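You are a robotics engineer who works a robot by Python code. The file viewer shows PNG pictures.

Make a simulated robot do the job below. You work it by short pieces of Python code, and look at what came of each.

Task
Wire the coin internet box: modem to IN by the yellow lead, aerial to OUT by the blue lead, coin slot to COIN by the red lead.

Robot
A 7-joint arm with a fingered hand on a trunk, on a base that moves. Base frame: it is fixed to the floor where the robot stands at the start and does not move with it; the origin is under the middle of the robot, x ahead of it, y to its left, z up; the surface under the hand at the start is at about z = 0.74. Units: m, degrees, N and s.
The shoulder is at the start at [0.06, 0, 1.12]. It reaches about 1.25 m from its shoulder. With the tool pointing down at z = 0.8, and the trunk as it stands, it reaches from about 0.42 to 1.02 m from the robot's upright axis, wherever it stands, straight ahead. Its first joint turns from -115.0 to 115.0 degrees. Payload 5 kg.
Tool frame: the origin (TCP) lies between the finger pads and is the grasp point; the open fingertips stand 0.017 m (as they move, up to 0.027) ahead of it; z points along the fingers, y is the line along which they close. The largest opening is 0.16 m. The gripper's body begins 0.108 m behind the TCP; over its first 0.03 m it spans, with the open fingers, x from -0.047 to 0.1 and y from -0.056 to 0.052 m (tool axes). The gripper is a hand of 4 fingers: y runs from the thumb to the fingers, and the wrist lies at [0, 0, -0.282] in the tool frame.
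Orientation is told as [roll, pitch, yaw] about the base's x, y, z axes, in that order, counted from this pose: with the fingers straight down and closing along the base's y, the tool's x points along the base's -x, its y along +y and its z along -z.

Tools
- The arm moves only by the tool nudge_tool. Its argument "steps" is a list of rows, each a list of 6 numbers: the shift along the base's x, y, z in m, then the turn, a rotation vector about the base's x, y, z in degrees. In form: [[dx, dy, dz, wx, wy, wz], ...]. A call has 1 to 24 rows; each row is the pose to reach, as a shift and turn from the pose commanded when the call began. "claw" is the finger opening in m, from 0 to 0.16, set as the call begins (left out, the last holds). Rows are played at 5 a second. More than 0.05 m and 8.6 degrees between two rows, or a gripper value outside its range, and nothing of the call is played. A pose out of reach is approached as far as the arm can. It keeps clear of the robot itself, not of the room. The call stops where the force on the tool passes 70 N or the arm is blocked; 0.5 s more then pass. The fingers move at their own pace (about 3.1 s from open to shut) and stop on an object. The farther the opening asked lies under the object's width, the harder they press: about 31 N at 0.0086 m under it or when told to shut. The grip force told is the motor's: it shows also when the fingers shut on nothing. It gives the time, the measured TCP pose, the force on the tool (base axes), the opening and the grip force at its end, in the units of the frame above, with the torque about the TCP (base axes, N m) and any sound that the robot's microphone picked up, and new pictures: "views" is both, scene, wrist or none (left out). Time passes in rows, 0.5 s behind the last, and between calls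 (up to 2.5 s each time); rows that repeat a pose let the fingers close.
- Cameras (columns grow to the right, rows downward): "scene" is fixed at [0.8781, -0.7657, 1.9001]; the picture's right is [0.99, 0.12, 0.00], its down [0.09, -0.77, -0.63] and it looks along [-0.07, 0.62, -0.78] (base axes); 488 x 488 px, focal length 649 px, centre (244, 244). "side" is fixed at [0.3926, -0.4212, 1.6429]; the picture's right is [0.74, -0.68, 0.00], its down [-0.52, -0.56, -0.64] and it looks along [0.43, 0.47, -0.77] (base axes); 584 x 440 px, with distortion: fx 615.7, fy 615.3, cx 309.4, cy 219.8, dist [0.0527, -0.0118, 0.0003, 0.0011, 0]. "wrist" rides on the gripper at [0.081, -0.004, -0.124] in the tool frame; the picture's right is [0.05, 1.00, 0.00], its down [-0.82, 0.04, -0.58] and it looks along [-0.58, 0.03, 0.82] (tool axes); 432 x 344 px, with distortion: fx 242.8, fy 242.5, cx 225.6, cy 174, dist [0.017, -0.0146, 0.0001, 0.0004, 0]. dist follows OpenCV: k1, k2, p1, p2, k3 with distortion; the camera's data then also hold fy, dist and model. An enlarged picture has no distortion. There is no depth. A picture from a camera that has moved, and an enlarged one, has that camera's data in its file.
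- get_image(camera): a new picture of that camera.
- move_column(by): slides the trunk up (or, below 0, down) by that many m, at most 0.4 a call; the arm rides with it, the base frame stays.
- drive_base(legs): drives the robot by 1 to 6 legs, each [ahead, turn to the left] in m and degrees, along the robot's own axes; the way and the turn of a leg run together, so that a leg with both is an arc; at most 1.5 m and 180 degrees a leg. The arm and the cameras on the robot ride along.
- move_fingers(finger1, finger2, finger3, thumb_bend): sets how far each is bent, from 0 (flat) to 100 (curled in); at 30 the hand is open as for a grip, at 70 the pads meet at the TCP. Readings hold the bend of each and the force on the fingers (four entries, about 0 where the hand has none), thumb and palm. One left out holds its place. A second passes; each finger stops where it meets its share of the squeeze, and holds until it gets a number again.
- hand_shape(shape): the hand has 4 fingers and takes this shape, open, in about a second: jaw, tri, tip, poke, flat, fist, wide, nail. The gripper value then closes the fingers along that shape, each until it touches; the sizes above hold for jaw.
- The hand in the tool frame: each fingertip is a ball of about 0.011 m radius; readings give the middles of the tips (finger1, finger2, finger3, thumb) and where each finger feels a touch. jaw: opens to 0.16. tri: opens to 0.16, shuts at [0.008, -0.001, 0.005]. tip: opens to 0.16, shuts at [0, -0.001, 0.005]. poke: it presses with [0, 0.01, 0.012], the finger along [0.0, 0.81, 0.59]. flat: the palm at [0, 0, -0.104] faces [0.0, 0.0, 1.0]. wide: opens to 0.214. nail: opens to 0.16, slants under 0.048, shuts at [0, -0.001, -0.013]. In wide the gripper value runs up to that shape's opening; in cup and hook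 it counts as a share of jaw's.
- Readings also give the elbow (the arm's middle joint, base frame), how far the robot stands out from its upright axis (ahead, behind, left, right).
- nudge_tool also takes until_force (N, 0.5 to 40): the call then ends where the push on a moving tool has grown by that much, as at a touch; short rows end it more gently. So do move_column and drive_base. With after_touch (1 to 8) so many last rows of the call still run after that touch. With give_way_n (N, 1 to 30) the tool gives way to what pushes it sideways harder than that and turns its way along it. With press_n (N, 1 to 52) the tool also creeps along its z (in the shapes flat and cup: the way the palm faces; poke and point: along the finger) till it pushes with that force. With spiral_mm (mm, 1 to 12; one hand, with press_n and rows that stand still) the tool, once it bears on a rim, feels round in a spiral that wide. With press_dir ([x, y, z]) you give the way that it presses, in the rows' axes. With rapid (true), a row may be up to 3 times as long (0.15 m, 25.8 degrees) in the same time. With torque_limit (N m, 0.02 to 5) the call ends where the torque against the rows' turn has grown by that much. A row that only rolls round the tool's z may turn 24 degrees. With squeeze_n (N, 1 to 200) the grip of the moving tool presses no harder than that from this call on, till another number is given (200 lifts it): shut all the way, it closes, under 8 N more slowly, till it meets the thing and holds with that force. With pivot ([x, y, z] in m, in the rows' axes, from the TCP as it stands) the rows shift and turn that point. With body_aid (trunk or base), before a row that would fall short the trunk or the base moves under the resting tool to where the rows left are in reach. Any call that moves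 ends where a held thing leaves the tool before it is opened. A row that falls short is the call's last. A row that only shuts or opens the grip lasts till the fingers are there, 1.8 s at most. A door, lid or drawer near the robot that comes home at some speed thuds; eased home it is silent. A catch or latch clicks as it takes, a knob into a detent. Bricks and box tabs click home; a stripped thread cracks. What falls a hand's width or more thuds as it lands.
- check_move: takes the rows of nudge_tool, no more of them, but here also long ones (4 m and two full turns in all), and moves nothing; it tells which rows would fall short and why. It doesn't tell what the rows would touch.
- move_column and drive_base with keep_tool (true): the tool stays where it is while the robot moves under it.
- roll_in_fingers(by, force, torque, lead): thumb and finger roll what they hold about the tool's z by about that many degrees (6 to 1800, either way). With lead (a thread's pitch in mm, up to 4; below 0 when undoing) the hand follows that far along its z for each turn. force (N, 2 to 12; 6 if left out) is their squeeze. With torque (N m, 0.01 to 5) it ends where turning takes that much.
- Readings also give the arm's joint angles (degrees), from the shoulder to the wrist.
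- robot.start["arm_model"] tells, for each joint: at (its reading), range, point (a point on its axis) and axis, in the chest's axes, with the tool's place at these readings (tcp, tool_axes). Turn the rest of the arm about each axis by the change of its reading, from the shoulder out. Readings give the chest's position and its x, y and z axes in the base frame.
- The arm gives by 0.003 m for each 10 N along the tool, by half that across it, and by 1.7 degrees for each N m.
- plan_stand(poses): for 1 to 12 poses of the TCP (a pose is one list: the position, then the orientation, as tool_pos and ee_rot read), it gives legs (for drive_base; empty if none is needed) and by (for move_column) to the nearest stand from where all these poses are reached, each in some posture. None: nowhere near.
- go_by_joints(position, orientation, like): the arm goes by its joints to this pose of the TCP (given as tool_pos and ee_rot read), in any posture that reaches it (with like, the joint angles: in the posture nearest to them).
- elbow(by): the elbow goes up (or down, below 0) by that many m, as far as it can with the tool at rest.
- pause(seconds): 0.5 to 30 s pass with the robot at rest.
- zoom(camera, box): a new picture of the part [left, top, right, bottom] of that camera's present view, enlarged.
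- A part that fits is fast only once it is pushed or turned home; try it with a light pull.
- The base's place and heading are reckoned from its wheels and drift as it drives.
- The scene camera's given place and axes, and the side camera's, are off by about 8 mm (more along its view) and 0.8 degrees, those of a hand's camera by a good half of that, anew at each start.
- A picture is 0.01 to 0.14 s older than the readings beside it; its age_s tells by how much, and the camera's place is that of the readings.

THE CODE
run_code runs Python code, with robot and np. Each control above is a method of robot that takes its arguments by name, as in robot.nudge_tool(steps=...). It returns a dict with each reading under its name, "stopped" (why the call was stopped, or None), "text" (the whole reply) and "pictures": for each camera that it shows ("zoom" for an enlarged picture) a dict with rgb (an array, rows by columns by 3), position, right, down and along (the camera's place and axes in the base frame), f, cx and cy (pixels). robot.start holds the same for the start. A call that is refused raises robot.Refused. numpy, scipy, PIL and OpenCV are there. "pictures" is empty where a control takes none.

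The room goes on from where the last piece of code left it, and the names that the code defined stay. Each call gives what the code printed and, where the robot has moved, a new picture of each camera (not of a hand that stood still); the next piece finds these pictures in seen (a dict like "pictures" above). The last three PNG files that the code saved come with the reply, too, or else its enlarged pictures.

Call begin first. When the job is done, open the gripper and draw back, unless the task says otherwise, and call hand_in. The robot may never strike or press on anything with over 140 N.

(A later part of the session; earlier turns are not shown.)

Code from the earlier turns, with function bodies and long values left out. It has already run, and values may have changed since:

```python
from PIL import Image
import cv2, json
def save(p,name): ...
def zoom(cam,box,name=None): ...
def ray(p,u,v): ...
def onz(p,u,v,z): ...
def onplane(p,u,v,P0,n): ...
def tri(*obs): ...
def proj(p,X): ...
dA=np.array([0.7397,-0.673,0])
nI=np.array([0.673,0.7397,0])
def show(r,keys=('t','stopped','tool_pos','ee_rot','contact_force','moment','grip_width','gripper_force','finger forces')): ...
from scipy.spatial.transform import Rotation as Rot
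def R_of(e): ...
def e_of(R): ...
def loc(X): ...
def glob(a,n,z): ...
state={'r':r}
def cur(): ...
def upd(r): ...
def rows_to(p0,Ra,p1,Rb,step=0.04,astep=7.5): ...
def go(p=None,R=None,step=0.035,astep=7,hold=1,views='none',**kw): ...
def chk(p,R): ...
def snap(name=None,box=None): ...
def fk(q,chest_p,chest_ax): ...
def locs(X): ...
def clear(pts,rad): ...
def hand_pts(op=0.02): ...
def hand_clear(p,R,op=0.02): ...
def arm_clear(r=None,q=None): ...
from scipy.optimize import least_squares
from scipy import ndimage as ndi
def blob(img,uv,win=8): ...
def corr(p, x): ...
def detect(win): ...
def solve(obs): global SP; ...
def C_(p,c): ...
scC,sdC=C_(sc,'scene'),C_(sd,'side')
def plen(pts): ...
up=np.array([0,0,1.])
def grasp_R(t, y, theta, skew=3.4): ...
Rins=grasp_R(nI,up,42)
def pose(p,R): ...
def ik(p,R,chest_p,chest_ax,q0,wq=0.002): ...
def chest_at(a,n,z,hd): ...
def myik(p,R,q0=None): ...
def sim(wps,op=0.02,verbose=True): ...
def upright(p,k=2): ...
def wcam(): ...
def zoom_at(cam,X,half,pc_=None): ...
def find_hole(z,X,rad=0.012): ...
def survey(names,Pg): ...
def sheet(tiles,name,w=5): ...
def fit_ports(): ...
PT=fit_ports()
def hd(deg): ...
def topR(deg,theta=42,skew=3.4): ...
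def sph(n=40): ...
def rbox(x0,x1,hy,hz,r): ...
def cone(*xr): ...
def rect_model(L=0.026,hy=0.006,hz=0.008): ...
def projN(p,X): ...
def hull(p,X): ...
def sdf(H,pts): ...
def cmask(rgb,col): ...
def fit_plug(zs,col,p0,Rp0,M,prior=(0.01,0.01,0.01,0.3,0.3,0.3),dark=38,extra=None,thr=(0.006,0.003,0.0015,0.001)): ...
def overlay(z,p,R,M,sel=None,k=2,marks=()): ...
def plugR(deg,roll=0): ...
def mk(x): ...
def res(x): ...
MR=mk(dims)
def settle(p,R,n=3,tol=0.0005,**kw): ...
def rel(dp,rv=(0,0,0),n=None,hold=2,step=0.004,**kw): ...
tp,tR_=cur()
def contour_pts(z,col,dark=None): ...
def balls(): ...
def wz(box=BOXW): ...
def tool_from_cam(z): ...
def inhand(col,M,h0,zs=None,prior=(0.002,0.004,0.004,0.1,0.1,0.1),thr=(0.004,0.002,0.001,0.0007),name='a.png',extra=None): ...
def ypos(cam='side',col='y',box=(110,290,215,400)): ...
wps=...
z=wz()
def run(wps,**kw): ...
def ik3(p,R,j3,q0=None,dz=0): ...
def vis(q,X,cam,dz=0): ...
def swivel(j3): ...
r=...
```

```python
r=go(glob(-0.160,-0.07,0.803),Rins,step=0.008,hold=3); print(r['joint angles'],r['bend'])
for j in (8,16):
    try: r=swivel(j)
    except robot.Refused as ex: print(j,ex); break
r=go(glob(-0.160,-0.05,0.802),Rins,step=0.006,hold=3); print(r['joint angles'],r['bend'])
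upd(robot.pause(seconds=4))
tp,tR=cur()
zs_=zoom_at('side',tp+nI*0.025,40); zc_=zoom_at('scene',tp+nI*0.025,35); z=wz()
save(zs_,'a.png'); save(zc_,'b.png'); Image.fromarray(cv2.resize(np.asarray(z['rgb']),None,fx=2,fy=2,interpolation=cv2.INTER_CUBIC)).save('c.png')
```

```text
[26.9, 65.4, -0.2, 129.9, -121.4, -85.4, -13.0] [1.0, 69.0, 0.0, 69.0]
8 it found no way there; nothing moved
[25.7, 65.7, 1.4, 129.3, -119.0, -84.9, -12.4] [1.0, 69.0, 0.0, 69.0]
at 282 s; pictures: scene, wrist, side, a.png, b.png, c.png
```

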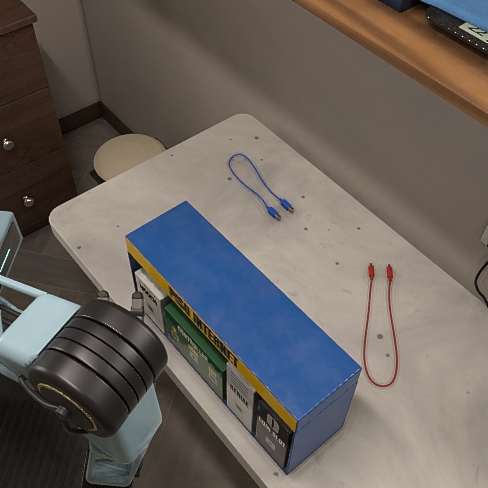

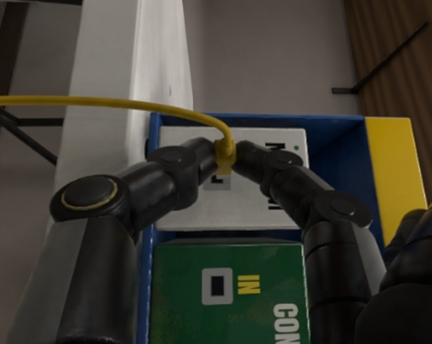

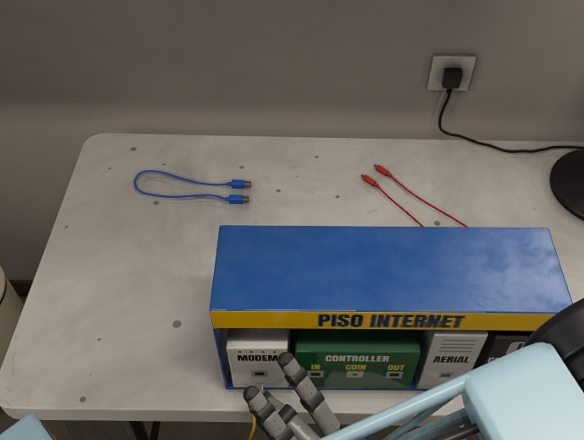

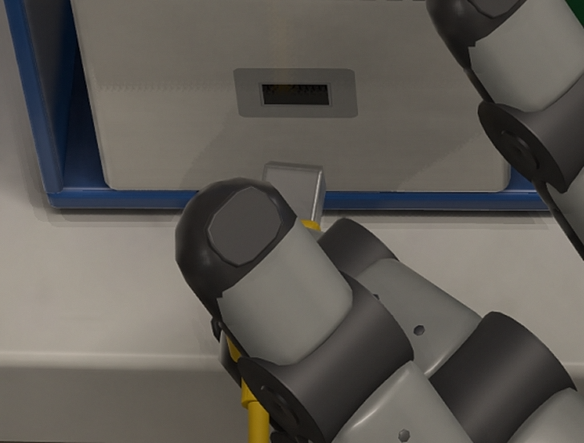

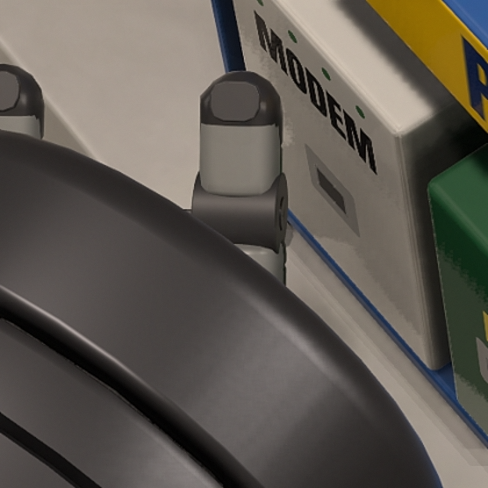

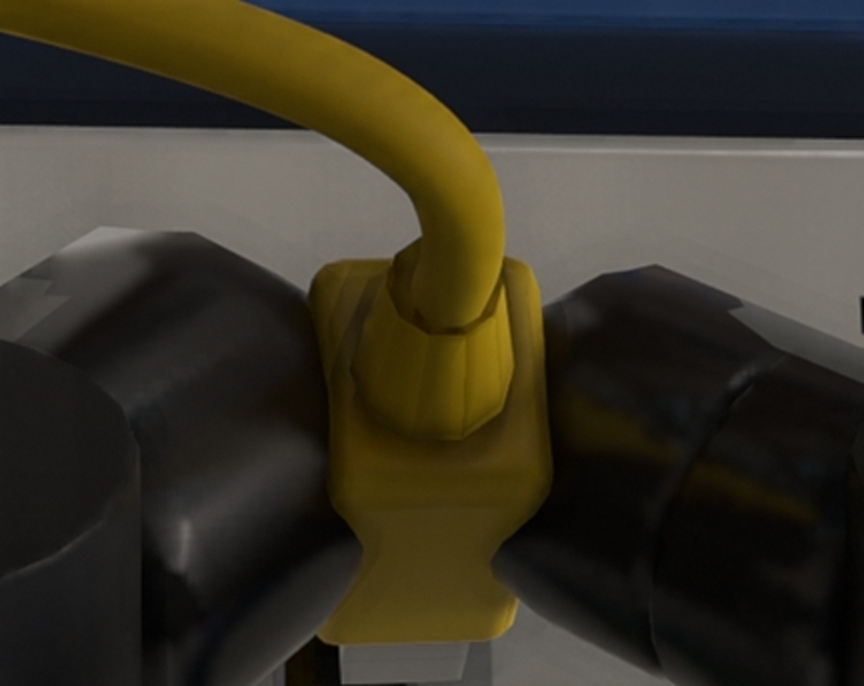

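```python
def grid(z,box,k=6,name='a.png',gain=1.6,step=10,ov=None):
    im=np.asarray(z['rgb'])[box[1]:box[3],box[0]:box[2]].astype(float); im=np.clip(im*gain,0,255).astype(np.uint8)
    im=cv2.resize(im,None,fx=k,fy=k,interpolation=cv2.INTER_CUBIC)
    for u in range(-(-box[0]//step)*step,box[2],step):
        x=int((u-box[0]+0.5)*k); cv2.line(im,(x,0),(x,8),(255,0,0),1); cv2.putText(im,str(u),(x-12,20),0,0.35,(255,60,60),1)
    for v in range(-(-box[1]//step)*step,box[3],step):
        y=int((v-box[1]+0.5)*k); cv2.line(im,(0,y),(8,y),(255,0,0),1); cv2.putText(im,str(v),(10,y+4),0,0.35,(255,60,60),1)
    if ov is not None:
        for A,B,c in ov:
            uv=(projN(z,np.array([A,B]))-[box[0],box[1]]+0.5)*k; cv2.line(im,tuple((uv[0]*16).astype(int)),tuple((uv[1]*16).astype(int)),c,1,cv2.LINE_AA,4)
    if name: Image.fromarray(im).save(name)
    return im
grid(zs_,(220,60,370,240),5,'a.png')
z=wz([190,122,262,179]); grid(z,(110,70,330,343),4,'b.png',gain=2.0,step=20)
```

```text
at 282 s; pictures: a.png, b.png
```

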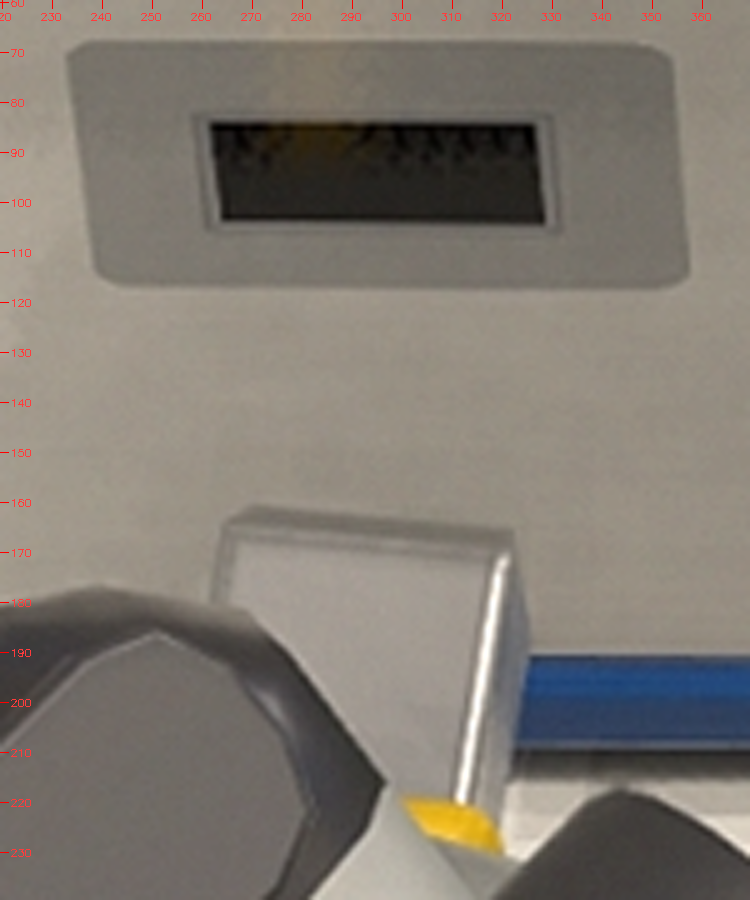

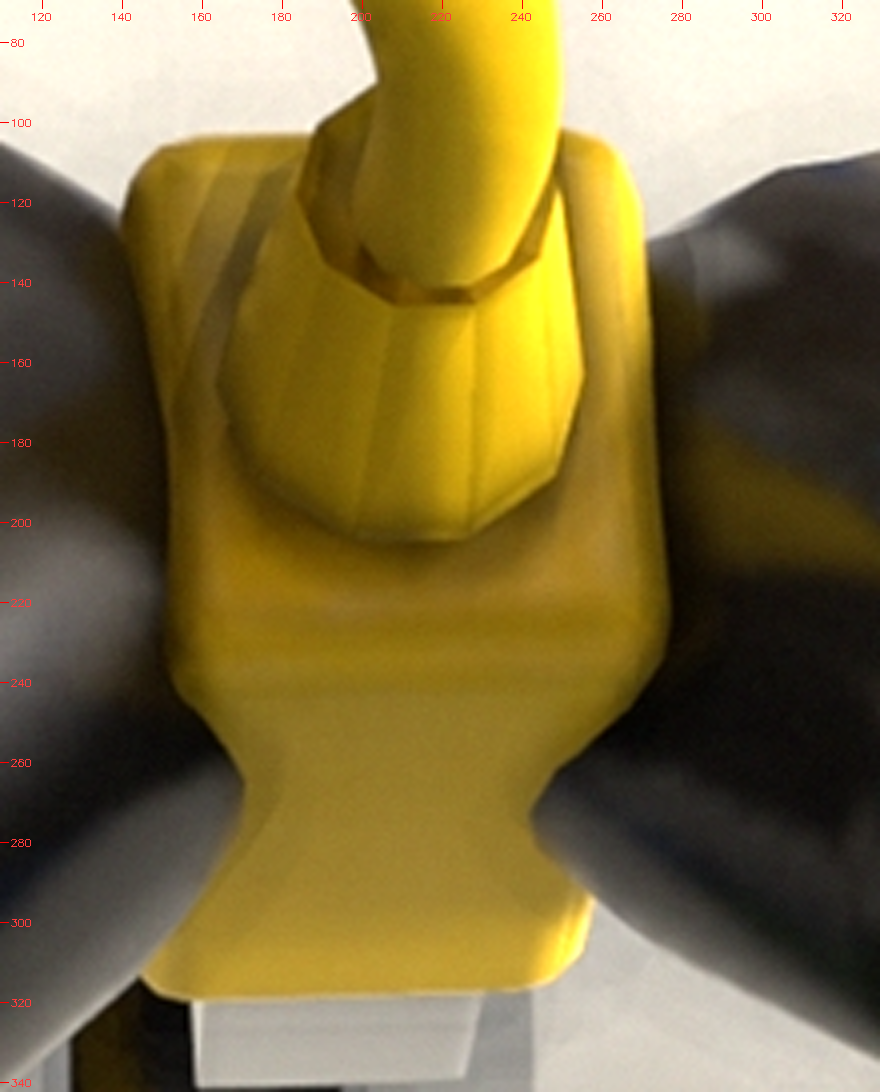

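```python
def tie(z,X,uv):
    o,d=ray(z,*uv); q=dict(z); q['position']=X-d*((X-o)@d); return q
def fit_manual(items,p0,Rp0,M,prior=(0.003,0.003,0.003,0.2,0.2,0.2)):
    prior=np.array(prior)
    def pose_(x): return p0+Rp0@x[:3],Rp0@Rot.from_rotvec(x[3:]).as_matrix()
    def res(x):
        p,R=pose_(x); rr=[]
        for z,part,pts,sg in items:
            rr.append(sdf(hull(z,M[part]@R.T+p),np.array(pts,float))*((p-z['position'])@z['along'])/z['f']/sg)
        return np.r_[np.concatenate(rr),x/prior]
    s=least_squares(res,np.zeros(6),loss='soft_l1',x_scale=[1e-3]*3+[0.05]*3)
    print('res',np.round(s.fun[:-6],1)); cov=np.linalg.inv(s.jac.T@s.jac); sg=np.sqrt(np.diag(cov)); print('sigma',np.round(sg[:3]*1000,2),np.round(np.degrees(sg[3:]),1))
    return pose_(s.x)
def report(p,R,port,z=None,NL=0.0135):
    t=R[:,0]; tip=p+t*NL
    ax=R[:,1] if abs(R[2,1])>abs(R[2,2]) else R[:,2]; ax=ax*np.sign(ax[2])
    print('tip-port (a,n,z) mm',np.round((loc(tip)-loc(port))*1000,1),'yaw(+right)',round(np.degrees(np.arctan2(t@dA,t@nI)),1),'pitch(+up)',round(np.degrees(np.arcsin(t[2])),1),'roll(top to right)',round(np.degrees(np.arcsin(ax@dA)),1))
    if z is not None:
        tp,tR=tool_from_cam(z); h=(tR.T@(p-tp),tR.T@R); pc_=h[1].T@(np.array([0.0,0.0008,0.0045])-h[0])
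        print('pinch in plug mm',np.round(pc_*1000,1),'theta',round(np.degrees(np.arctan2(h[1][2,0],-h[1][0,0])),1)); return h
zsT=tie(zs_,PT['modem'],(295,94))
tp,tR=tool_from_cam(z)
Rp0=np.c_[nI,up,np.cross(nI,up)]; p0=tp+tR@np.array([0,0.0008,0.0045])+nI*0.016
items=[(z,'body',[(165,103),(180,103),(252,102),(146,110),(141,122),(270,125),(273,170),(276,215),(160,319),(200,318.5),(238,317),(148,315),(255,307),(257,295)],0.00015),
 (z,'nose',[(158.5,325),(158.5,338),(175,341),(215,339),(228,325),(226,336)],0.00015),
 (z,'boot',[(164,165),(181,195),(213,205),(249,188),(255,162),(190,100)],0.0003)]
p,R=fit_manual(items,p0,Rp0,MR); report(p,R,PT['modem'],z)
items2=items+[(zsT,'nose',[(264,165),(262,179),(270,161),(321,165.5),(325,188),(321,220)],0.0003),(zsT,'body',[(303,219.5),(315,221),(320,228)],0.0003)]
p,R=fit_manual(items2,p,R,MR); H=report(p,R,PT['modem'],z)
sheet([cv2.resize(overlay(z,p,R,MR),(800,620)),cv2.resize(overlay(zsT,p,R,MR),(800,620))],'a.png',2)
```

```text
res [-0.2 -0.4 -0.5 -0.2  0.8  0.4  0.1 -0.1 -0.3  0.2 -0.2 -0.6  0.8 -0.4  0.6  1.   0.3 -0.4  0.3  0.8 -0.  -0.5 -0.8 -0.1 -0.2  0.3]
sigma [0.93 0.1  0.21] [0.7 0.4 0.3]
tip-port (a,n,z) mm [ -1.5 -11.    2.9] yaw(+right) 7.1 pitch(+up) 0.1 roll(top to right) -2.1
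pinch in plug mm [-17.2  -1.3   1.9] theta 35.3
res [-1.2 -1.1 -0.4 -2.1 -1.2 -1.5 -0.8 -0.1 -1.9 -2.  -2.8 -3.1 -0.5 -1.6 -0.4 -0.2  0.1 -1.  -0.1  0.4 -1.1 -2.6 -2.7 -0.9 -0.2  0.2 -4.1 -6.4 -2.4  5.   5.1
  5.5  0.8  3.2  4.4]
sigma [0.4  0.1  0.17] [1.  0.4 0.2]
tip-port (a,n,z) mm [ -0.6 -16.2   2.7] yaw(+right) 5.5 pitch(+up) 0.6 roll(top to right) -0.9
pinch in plug mm [-12.3  -0.8  -0.4] theta 36.9
at 282 s; pictures: a.png
```

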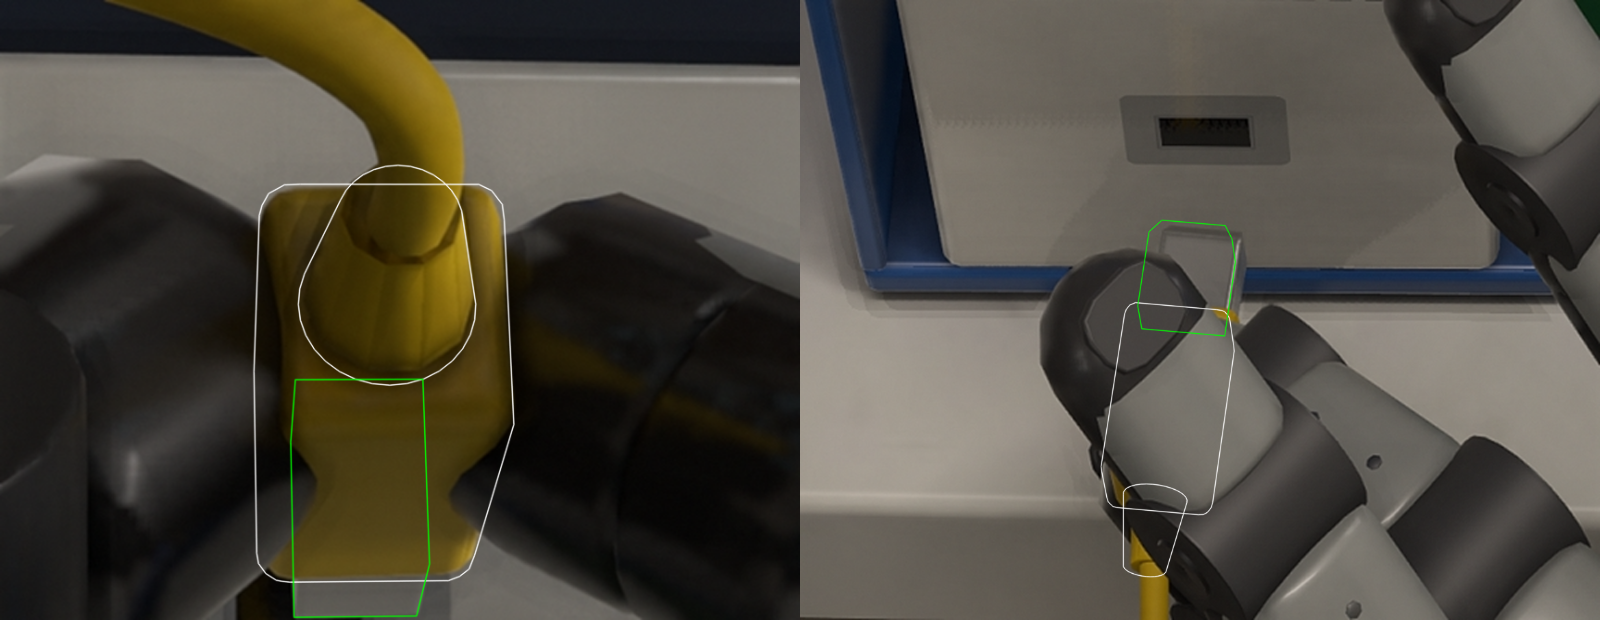

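```python
zp=wz([188,150,260,207]); grid(zp,(60,60,330,300),4,'a.png',gain=2.0,step=20)
zi=zoom_at('wrist',PT['IN'],36); b=find_hole(zi,PT['IN']); print(b)
for n_ in(-0.004,0,0.004): print(n_,loc(onplane(zi,*b[1],glob(0,n_,0),nI)))
# port plate size -> range
g=ndi.gaussian_filter(np.asarray(zi['rgb']).astype(float),(1,1,0)); m=(np.abs(g[...,1]-g[...,0])<10); lab,_=ndi.label(ndi.binary_fill_holes(m)); mm=lab==lab[int(b[1][1]),int(b[1][0])]
yy,xx=np.nonzero(mm); Q=np.array([loc(onplane(zi,u,v,glob(0,0,0),nI)) for u,v in cv2.convexHull(np.c_[xx,yy].astype(np.int32))[:,0]]); print(Q.min(0),Q.max(0),Q.max(0)-Q.min(0))
save(zi,'b.png')
```

```text
(np.float64(0.0005018935851940485), array([217.9344, 167.6749]), np.float64(150.1668154794816))
-0.004 [-0.0807 -0.004   0.8011]
0 [-0.0798  0.      0.8013]
0.004 [-0.079   0.004   0.8014]
[-0.092  -0.      0.7902] [-0.0678  0.      0.8123] [0.0242 0.     0.0221]
at 282 s; pictures: a.png, b.png
```

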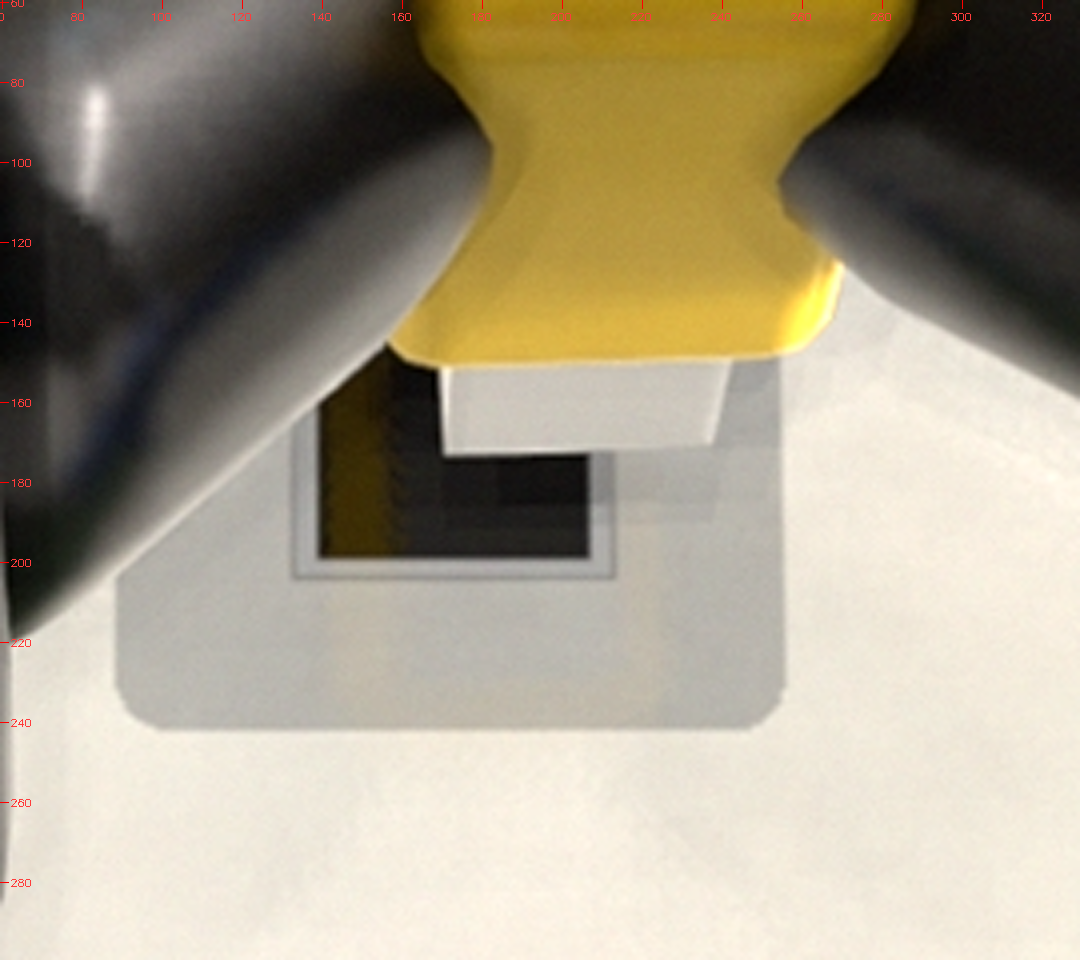

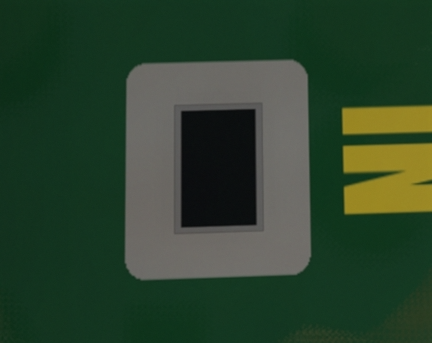

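```python
m=ndi.binary_fill_holes(g.mean(2)<40)&mm; yy,xx=np.nonzero(m); Q=np.array([loc(onplane(zi,u,v,glob(0,0,0),nI)) for u,v in cv2.convexHull(np.c_[xx,yy].astype(np.int32))[:,0]]); print('hole',Q.max(0)-Q.min(0))
for n_ in (-0.001,0.001,0.003):
    c=[loc(onplane(zp,u,v,glob(0,n_,0),nI)) for u,v in[(139.3,199),(207,199)]]; e=loc(onplane(zp,172,242,glob(0,n_,0),nI))
    X=glob(e[0]-0.012,n_,(c[0][2]+c[1][2])/2); print(c,e,loc(X))
    zsT=tie(zs_,X,(295,94))
    items2=items+[(zsT,'nose',[(264,165),(262,179),(270,161),(321,165.5),(325,188),(321,220)],0.0003),(zsT,'body',[(303,219.5),(315,221),(320,228)],0.0003)]
    p,R=fit_manual(items2,p,R,MR,prior=(0.01,0.01,0.01,0.3,0.3,0.3)); H=report(p,R,X,z)
```

```text
hole [0.0242 0.     0.0221]
[array([-0.1554, -0.001 ,  0.7965]), array([-0.1554, -0.001 ,  0.8054])] [-0.1497 -0.001   0.8008] [-0.1617 -0.001   0.8009]
res [-0.6 -0.7 -0.5 -0.9  0.1 -0.3 -0.2 -0.2 -1.1 -0.8 -1.3 -1.7  0.4 -0.8  0.1  0.5 -0.1 -0.9  0.2  0.7 -0.4 -1.2 -1.4 -0.4 -0.3  0.2 -1.  -2.  -1.5  1.2  0.4
  1.2  0.7  1.   0.9]
sigma [0.27 0.07 0.11] [0.7 0.3 0.2]
tip-port (a,n,z) mm [  0.9 -16.3   2.7] yaw(+right) 6.7 pitch(+up) 0.2 roll(top to right) -1.7
pinch in plug mm [-15.4  -1.1   1. ] theta 35.7
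[array([-0.1557,  0.001 ,  0.7965]), array([-0.1558,  0.001 ,  0.8055])] [-0.15    0.001   0.8008] [-0.162  0.001  0.801]
res [-0.2 -0.4 -0.4 -0.2  0.9  0.3  0.1 -0.1 -0.8 -0.4 -0.7 -1.1  0.8 -0.5  0.4  0.8 -0.6 -1.2  0.3  0.8  0.  -0.4 -0.7 -0.  -0.3  0.1 -0.8 -2.1 -1.2  1.5  0.4
  1.3  1.1  1.7  1.6]
sigma [0.3  0.08 0.12] [0.7 0.3 0.2]
tip-port (a,n,z) mm [  0.9 -16.5   2.7] yaw(+right) 7.4 pitch(+up) 0.1 roll(top to right) -2.1
pinch in plug mm [-17.2  -1.3   1.8] theta 35.0
[array([-0.1561,  0.003 ,  0.7965]), array([-0.1561,  0.003 ,  0.8056])] [-0.1503  0.003   0.8009] [-0.1623  0.003   0.8011]
res [ 0.2 -0.  -0.2  0.6  1.6  1.   0.4 -0.1 -0.6 -0.1 -0.3 -0.7  1.1 -0.1  0.6  1.1 -1.2 -1.7  0.4  0.8  0.4  0.3  0.   0.4 -0.2  0.1 -0.4 -1.9 -0.7  1.7  0.4
  1.3  1.8  2.5  2.3]
sigma [0.29 0.09 0.11] [0.8 0.3 0.2]
tip-port (a,n,z) mm [  1.  -16.7   2.7] yaw(+right) 8.1 pitch(+up) -0.1 roll(top to right) -2.4
pinch in plug mm [-18.9  -1.5   2.7] theta 34.2
at 282 s; pictures: none, as the robot has not moved
```

```python
PORT=glob(-0.1618,0.0,0.801)
zsT=tie(zs_,PORT,(295,94))
items2=items+[(zsT,'nose',[(264,165),(262,179),(270,161),(321,165.5),(325,188),(321,220)],0.0003),(zsT,'body',[(303,219.5),(315,221),(320,228)],0.0003)]
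p,R=fit_manual(items2,p,R,MR,prior=(0.01,0.01,0.01,0.3,0.3,0.3)); report(p,R,PORT,z)
tp,tR=cur(); H=(tR.T@(p-tp),tR.T@R)      # in-hand pose against the tool readings
RP=np.c_[nI,up,np.cross(nI,up)]
def tool_for(H,front,Rp): Rt=Rp@H[1].T; return front-Rt@H[0],Rt
def plug_now(H): tp,tR=cur(); return tp+tR@H[0],tR@H[1]
def servo(p,R,n=5,tol=0.0004,atol=0.4,gain=0.8,**kw):
    for i in range(n):
        p0,Ra=cur(); dp=p-p0; rv=Rot.from_matrix(R@Ra.T).as_rotvec(degrees=True)
        if np.linalg.norm(dp)<tol and np.linalg.norm(rv)<atol: break
        k=1.0 if i==0 else gain
        m=max(1,int(np.ceil(max(np.linalg.norm(dp)/0.003,np.linalg.norm(rv)/1.5)))); m=min(m,20)
        rows=[[float(x) for x in k*np.r_[dp,rv]*(j+1)/m] for j in range(m)]
        r=upd(robot.nudge_tool(steps=rows+[rows[-1]]*3,**kw))
        if r['stopped']: print('STOP',r['stopped']); break
    p0,Ra=cur(); print('servo',i,np.round((loc(p0)-loc(p))*1000,1),np.round(Rot.from_matrix(Ra@R.T).as_rotvec(degrees=True),1),state['r']['contact_force'])
pt,Rt=tool_for(H,PORT-nI*(0.0135+0.005),RP); print(hand_clear(pt,Rt,0.005),hand_clear(pt+nI*0.0185,Rt,0.005))
servo(pt,Rt)
report(*plug_now(H),PORT)
def look(port,name='a.png',box=(188,128,260,200)):
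    z=wz(list(box)); zs_=zoom_at('side',port-nI*0.006,40); return z,zs_
def port_lines(X,rect=True):
    L=[]
    for w,h,c in((0.012,0.011,(0,255,255)),(0.0063,0.0045,(0,255,255))):
        q=[X+dA*w*sa+up*h*sz for sa,sz in((-1,-1),(1,-1),(1,1),(-1,1))]; L+=[(q[i],q[(i+1)%4],c) for i in range(4)]
    return L
def ov2(z,p,R,M,X,k=2,gain=1.6):
    zz=dict(z); zz['rgb']=np.clip(np.asarray(z['rgb'])*gain,0,255).astype(np.uint8); im=overlay(zz,p,R,M,k=k)
    for A,B,c in port_lines(X):
        uv=(projN(z,np.array([A,B]))+0.5)*k-0.5; cv2.line(im,tuple((uv[0]*16).astype(int)),tuple((uv[1]*16).astype(int)),c,1,cv2.LINE_AA,4)
    return im
z=wz([180,126,270,198]); zs2=zoom_at('side',PORT-nI*0.006,40)
sideshift=zsT['position']-zs_['position']; zs2['position']=zs2['position']+sideshift
Image.fromarray(ov2(z,*plug_now(H),MR,PORT,k=3)).save('a.png'); Image.fromarray(ov2(zs2,*plug_now(H),MR,PORT,k=2,gain=1.2)).save('b.png')
```

```text
res [-0.4 -0.6 -0.5 -0.5  0.5  0.  -0.1 -0.2 -0.9 -0.6 -1.  -1.4  0.6 -0.6  0.2  0.6 -0.4 -1.1  0.2  0.7 -0.2 -0.8 -1.  -0.2 -0.3  0.2 -1.  -2.1 -1.5  1.4  0.4
  1.4  0.8  1.3  1.4]
sigma [0.29 0.08 0.13] [0.7 0.3 0.2]
tip-port (a,n,z) mm [  0.9 -16.4   2.7] yaw(+right) 7.0 pitch(+up) 0.1 roll(top to right) -1.9
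pinch in plug mm [-16.4  -1.2   1.4] theta 35.3
{'box': 0.014, 'table': 0.007, 'wall': 0.634, 'shelf': 0.513, 'fan': 0.507} {'box': -0.005, 'table': -0.001, 'wall': 0.615, 'shelf': 0.503, 'fan': 0.492}
servo 4 [-0.2 -1.  -1.1] [-0.2 -0.5 -0.2] [0.1, -0.3, -0.1]
tip-port (a,n,z) mm [-0.1 -6.  -1. ] yaw(+right) 0.2 pitch(+up) 0.2 roll(top to right) -0.5
at 287 s; pictures: scene, wrist, side, a.png, b.png
```

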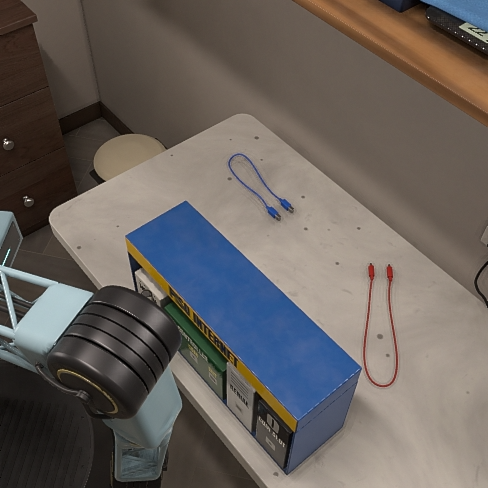

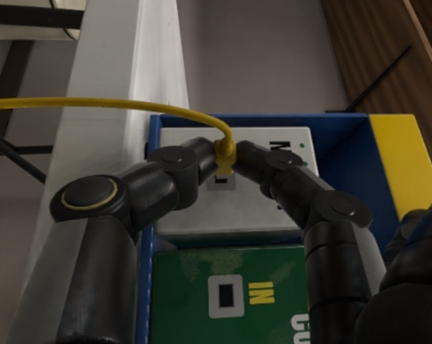

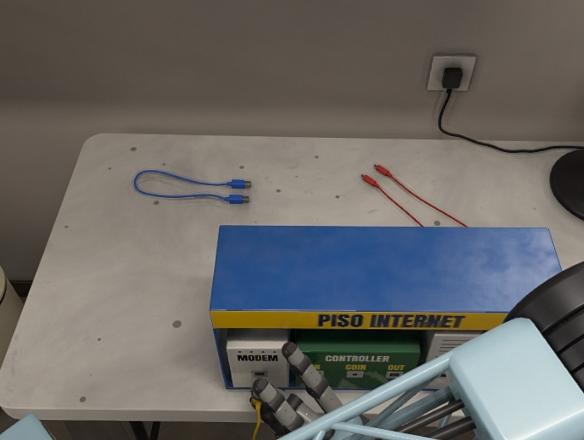

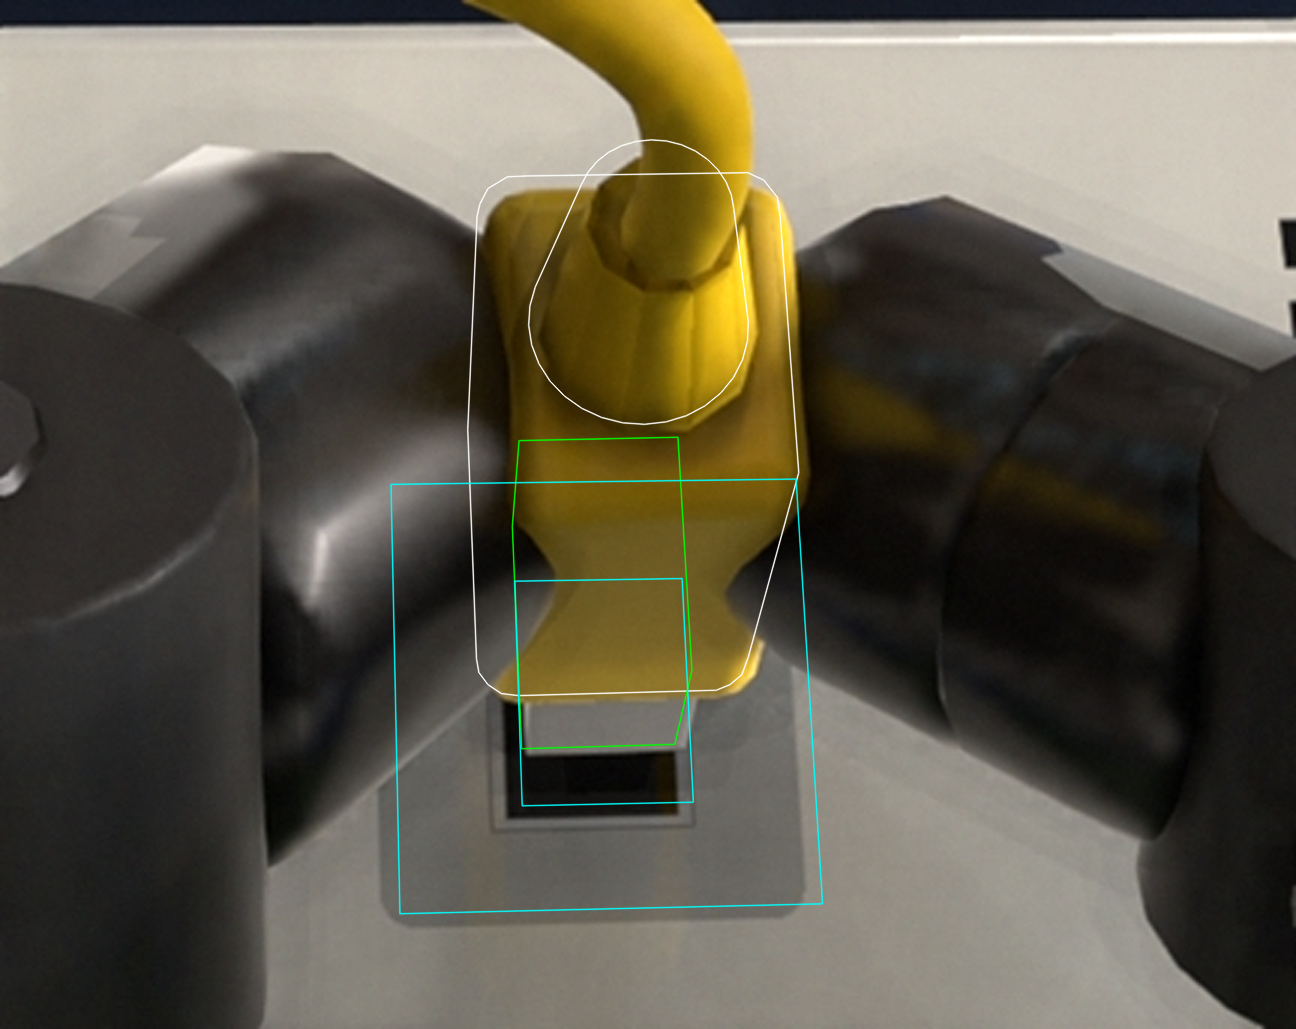

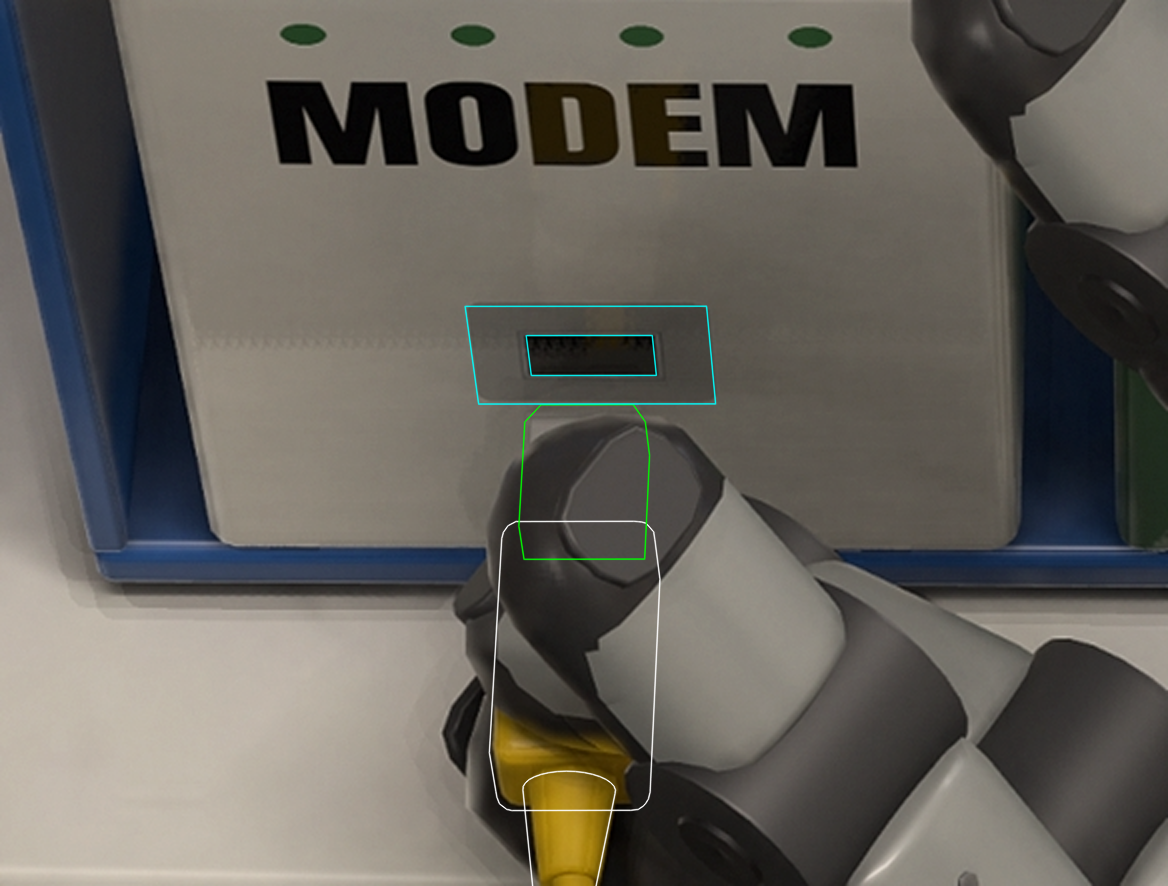

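```python
r=rel(nI*0.011+dA*0.0003,step=0.0008,until_force=4.0); report(*plug_now(H),PORT); print(r.get('touch'))
def both(port,H,M=MR,wb=(180,126,270,198)):
    z=wz(list(wb)); zs2=zoom_at('side',port-nI*0.012,40); zs2['position']=zs2['position']+sideshift
    tp,tR=tool_from_cam(z)
    a=cv2.resize(ov2(z,*plug_now(H),M,port,k=2),(800,635)); b=cv2.resize(ov2(zs2,*plug_now(H),M,port,k=2,gain=1.2),(837,635))
    Image.fromarray(np.hstack([a,b])).save('a.png'); return z,zs2
z,zs2=both(PORT,H)
```

```text
rel -> [-0.1569 -0.0286  0.7986] F(a,n,z) [-0.34 -2.84 -1.15] M [0.02, 0.01, 0.04] w 0.1293 9.2 ff [0.1, 8.4, 0.0, 0.0, 9.2, 0.1] None 
tip-port (a,n,z) mm [ 0.8  4.3 -1.2] yaw(+right) 0.2 pitch(+up) 0.2 roll(top to right) -0.5
[None, [0.0004, 0.0061, 0.0051], None, [-0.0002, -0.0059, 0.0033]]
at 290 s; pictures: scene, wrist, side, a.png
```

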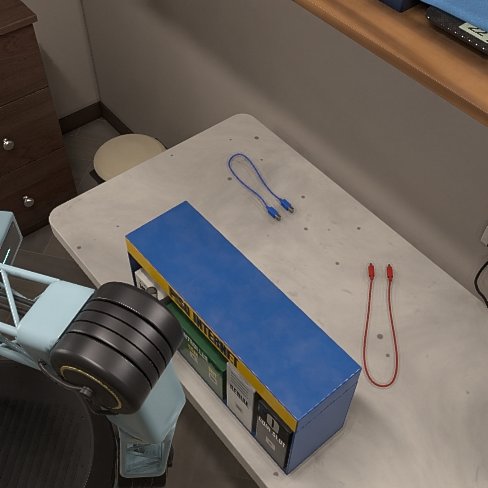

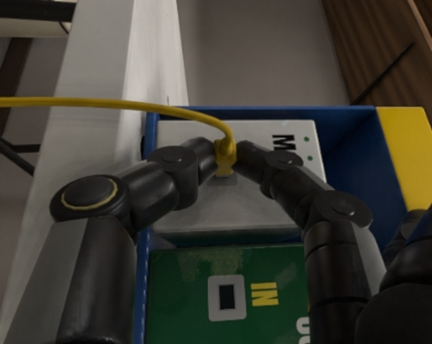

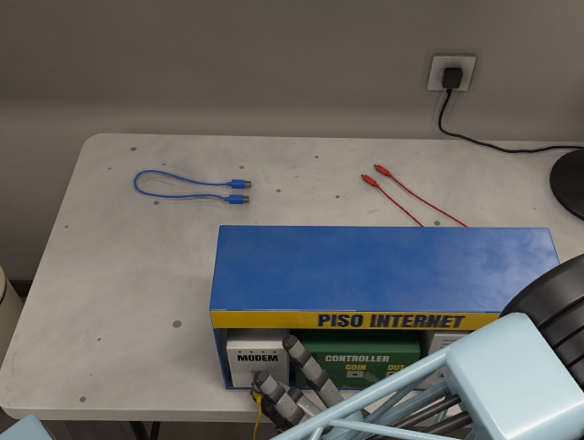

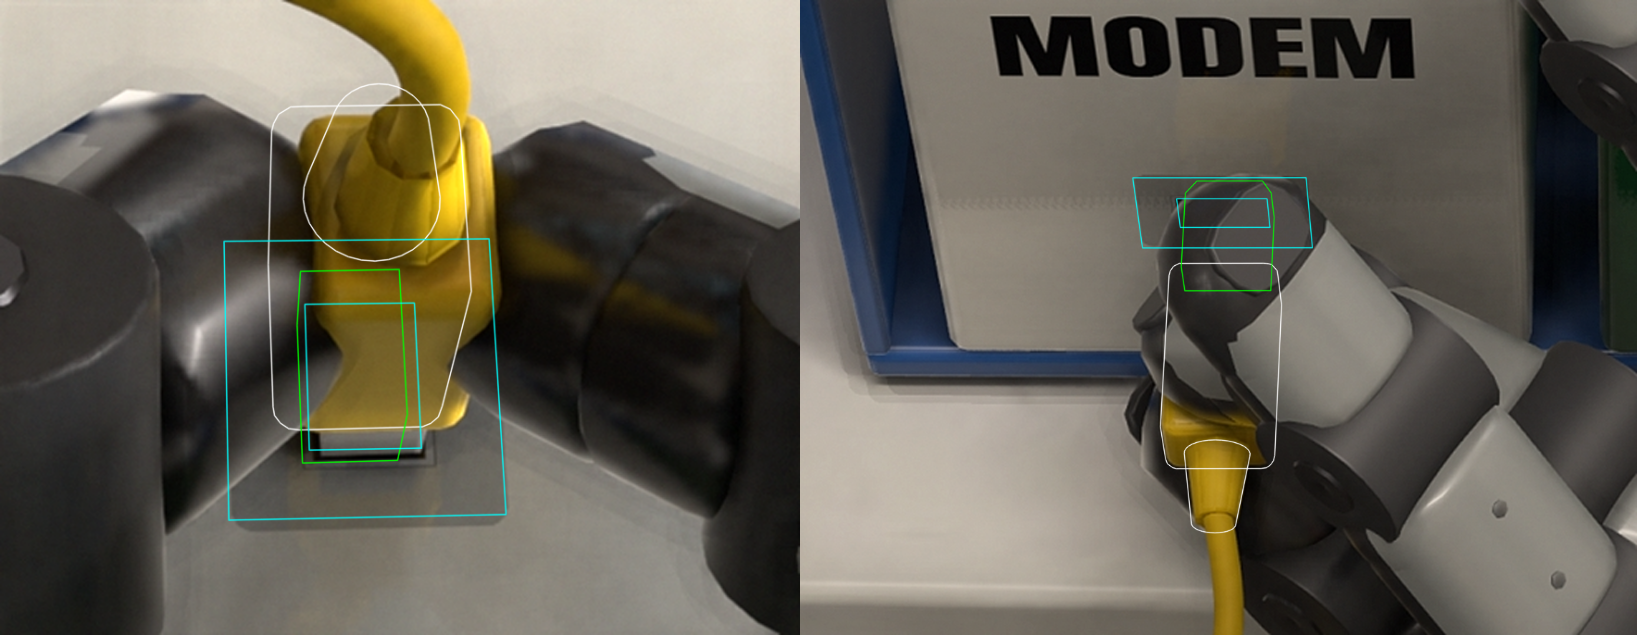

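```python
r=rel(nI*0.004,step=0.0005,until_force=5.0); report(*plug_now(H),PORT); print(r.get('touch'))
z,zs2=both(PORT,H)
```

```text
rel -> [-0.1567 -0.0244  0.7988] F(a,n,z) [ 0.17 -4.82 -0.01] M [0.02, 0.0, 0.04] w 0.1292 9.1 ff [0.0, 8.8, 0.1, 0.0, 9.1, 0.0] None 
tip-port (a,n,z) mm [ 1.   8.5 -1. ] yaw(+right) 0.2 pitch(+up) 0.2 roll(top to right) -0.3
[None, [0.0003, 0.008, 0.0045], None, [-0.001, -0.0063, 0.0038]]
at 293 s; pictures: scene, wrist, side, a.png
```

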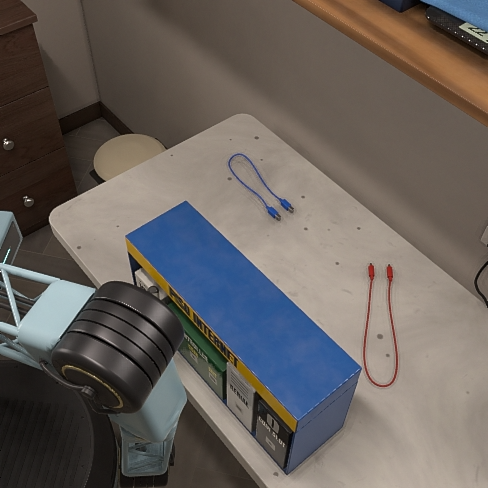

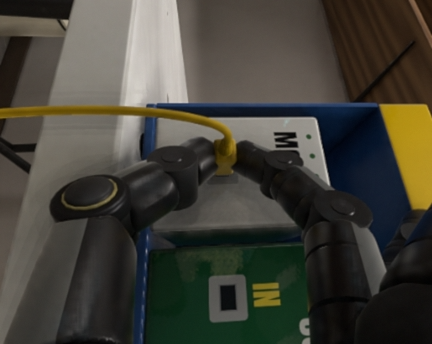

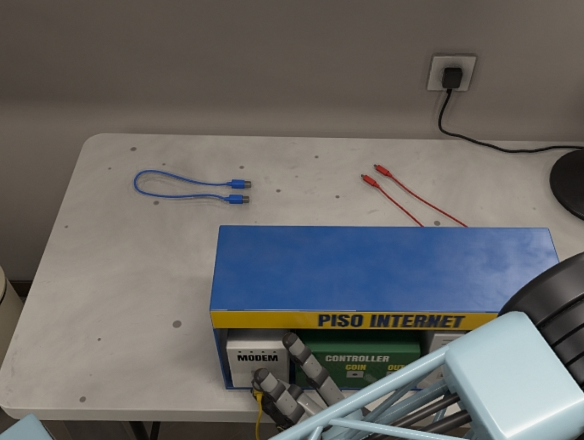

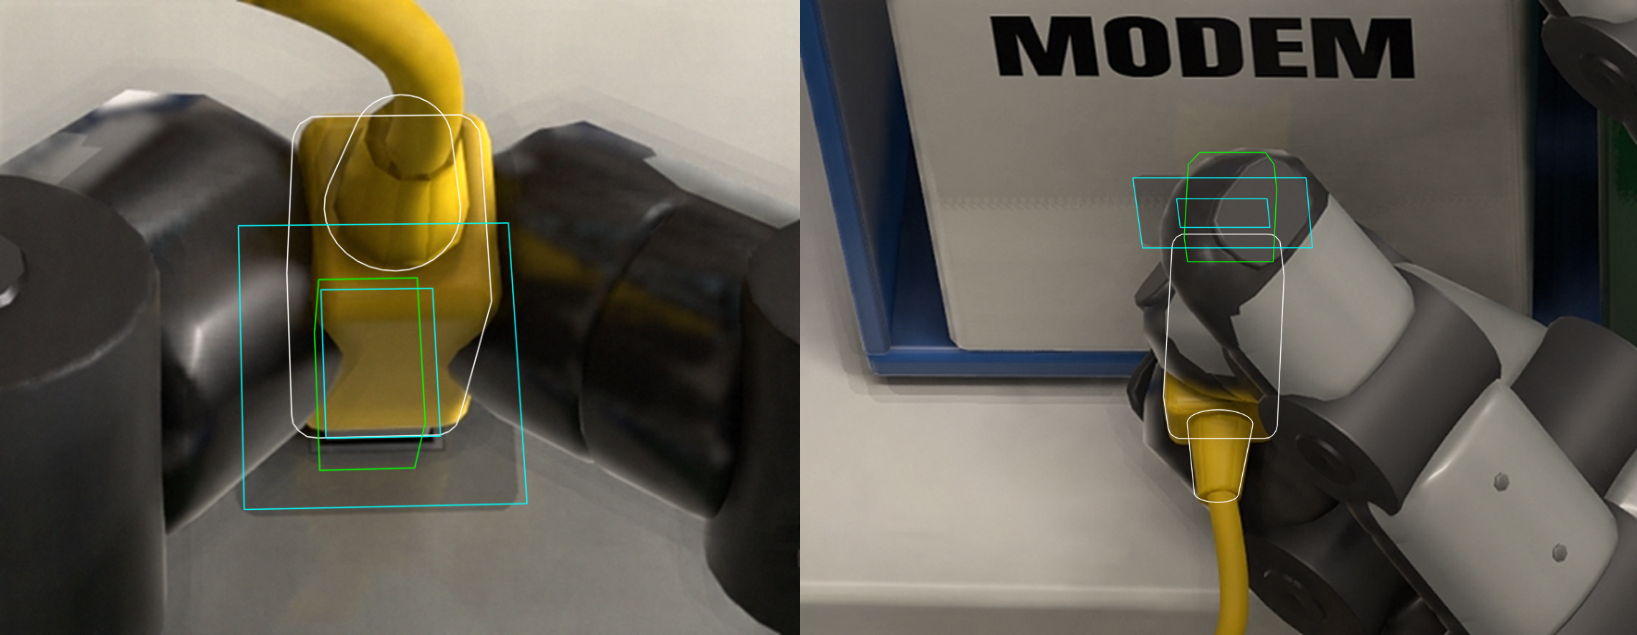

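```python
tp,tR=cur(); pv=tR@np.array([0,0,0.0045])
r=rel(-nI*0.0005,rv=(0,0,-6),n=8,pivot=[float(x) for x in pv]); print(r.get('touch'))
piv=lambda H,deg:(np.array([0,0,0.0045])+Rot.from_euler('y',deg,degrees=True).as_matrix()@(H[0]-np.array([0,0,0.0045])),Rot.from_euler('y',deg,degrees=True).as_matrix()@H[1])
H=piv(H,6); report(*plug_now(H),PORT)
for i in range(4):
    r=rel(nI*0.002,step=0.0005,until_force=5.0); report(*plug_now(H),PORT)
    if r['stopped'] or -np.dot(r['mean force'],nI)>11: break
print(r['text'])
z,zs2=both(PORT,H)
```

```text
rel -> [-0.1587 -0.0246  0.7989] F(a,n,z) [-0.96 -3.74 -0.89] M [-0.01, 0.01, 0.07] w 0.1292 9.0 ff [0.0, 8.3, 0.0, 0.1, 9.0, 0.0] None 
[None, [0.0003, 0.0071, 0.0055], None, [-0.0009, -0.0055, 0.0038]]
tip-port (a,n,z) mm [-0.9  8.7 -0.5] yaw(+right) -0.1 pitch(+up) 1.0 roll(top to right) -0.5
rel -> [-0.1556 -0.0234  0.799 ] F(a,n,z) [-2.28 -7.29 -0.82] M [-0.01, 0.03, 0.06] w 0.1292 8.8 ff [0.1, 8.5, 0.0, 0.0, 9.5, 0.1] None 
tip-port (a,n,z) mm [ 2.1  9.8 -0.4] yaw(+right) -0.2 pitch(+up) 1.0 roll(top to right) -0.5
rel -> [-0.1561 -0.0226  0.7981] F(a,n,z) [-0.61 -9.25 -0.07] M [0.05, 0.0, 0.06] w 0.1292 9.3 ff [0.0, 9.1, 0.0, 0.0, 9.2, 0.1] None 
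tip-port (a,n,z) mm [ 1.7 10.6 -1.3] yaw(+right) -0.1 pitch(+up) 1.0 roll(top to right) -0.5
rel -> [-0.1554 -0.0225  0.7987] F(a,n,z) [-0.76 -9.63 -0.82] M [-0.05, 0.01, 0.06] w 0.1291 9.3 ff [0.0, 8.8, 0.0, 0.0, 9.9, 0.1] None 
tip-port (a,n,z) mm [ 2.4 10.7 -0.7] yaw(+right) -0.1 pitch(+up) 1.0 roll(top to right) -0.5
rel -> [-0.1562 -0.0197  0.7991] F(a,n,z) [ -0.22 -10.58  -1.25] M [0.02, 0.04, 0.08] w 0.1291 9.8 ff [0.0, 9.0, 0.1, 0.0, 10.8, 0.0] None 
tip-port (a,n,z) mm [ 1.5 13.6 -0.3] yaw(+right) -0.1 pitch(+up) 0.9 roll(top to right) -0.4
t: 303.1
tool_pos: [0.6128, -0.1039, 0.7991]
ee_rot: [95.0, 0.9, 6.7]
contact_force: [-7.3, -8.4, -1.7]
mean force: [-7.28, -7.68, -1.25]
moment: [0.02, 0.04, 0.08]
grip_width: 0.1291
gripper_force: 9.8
shape: fingers
bend: [1.0, 69.0, 0.0, 69.0]
finger forces: [0.0, 9.0, 0.1, 0.0, 10.8, 0.0]
fingertips: [[0.0297, 0.126, -0.0151], [0.0002, 0.0126, 0.0053], [-0.0297, 0.1263, -0.0159], [-0.0005, -0.0127, 0.0028]]
touch: [-, [-0.0007, 0.007, 0.0047], -, [-0.0002, -0.0052, 0.0043]]
joint angles: [23.7, 66.7, 3.5, 126.3, -117.5, -86.1, -9.1]
elbow: [0.6925, -0.4285, 1.2359]
joints allow a turn about the tool's z of: [190.0, -40.0]
trunk travel left (down, up): [-0.429, 0.561]
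robot x, y, heading: [0.1927, -0.2533, 1.1]
stands out: [0.58, 0.31, 0.35, 0.35]
chest position: [0.1926, -0.2508, 1.0751]
chest axes: [[0.9998, 0.0213, 0.0002], [-0.0213, 0.9998, 0.0004], [-0.0002, -0.0004, 1.0]]
at 303 s; pictures: scene, wrist, side, a.png
```

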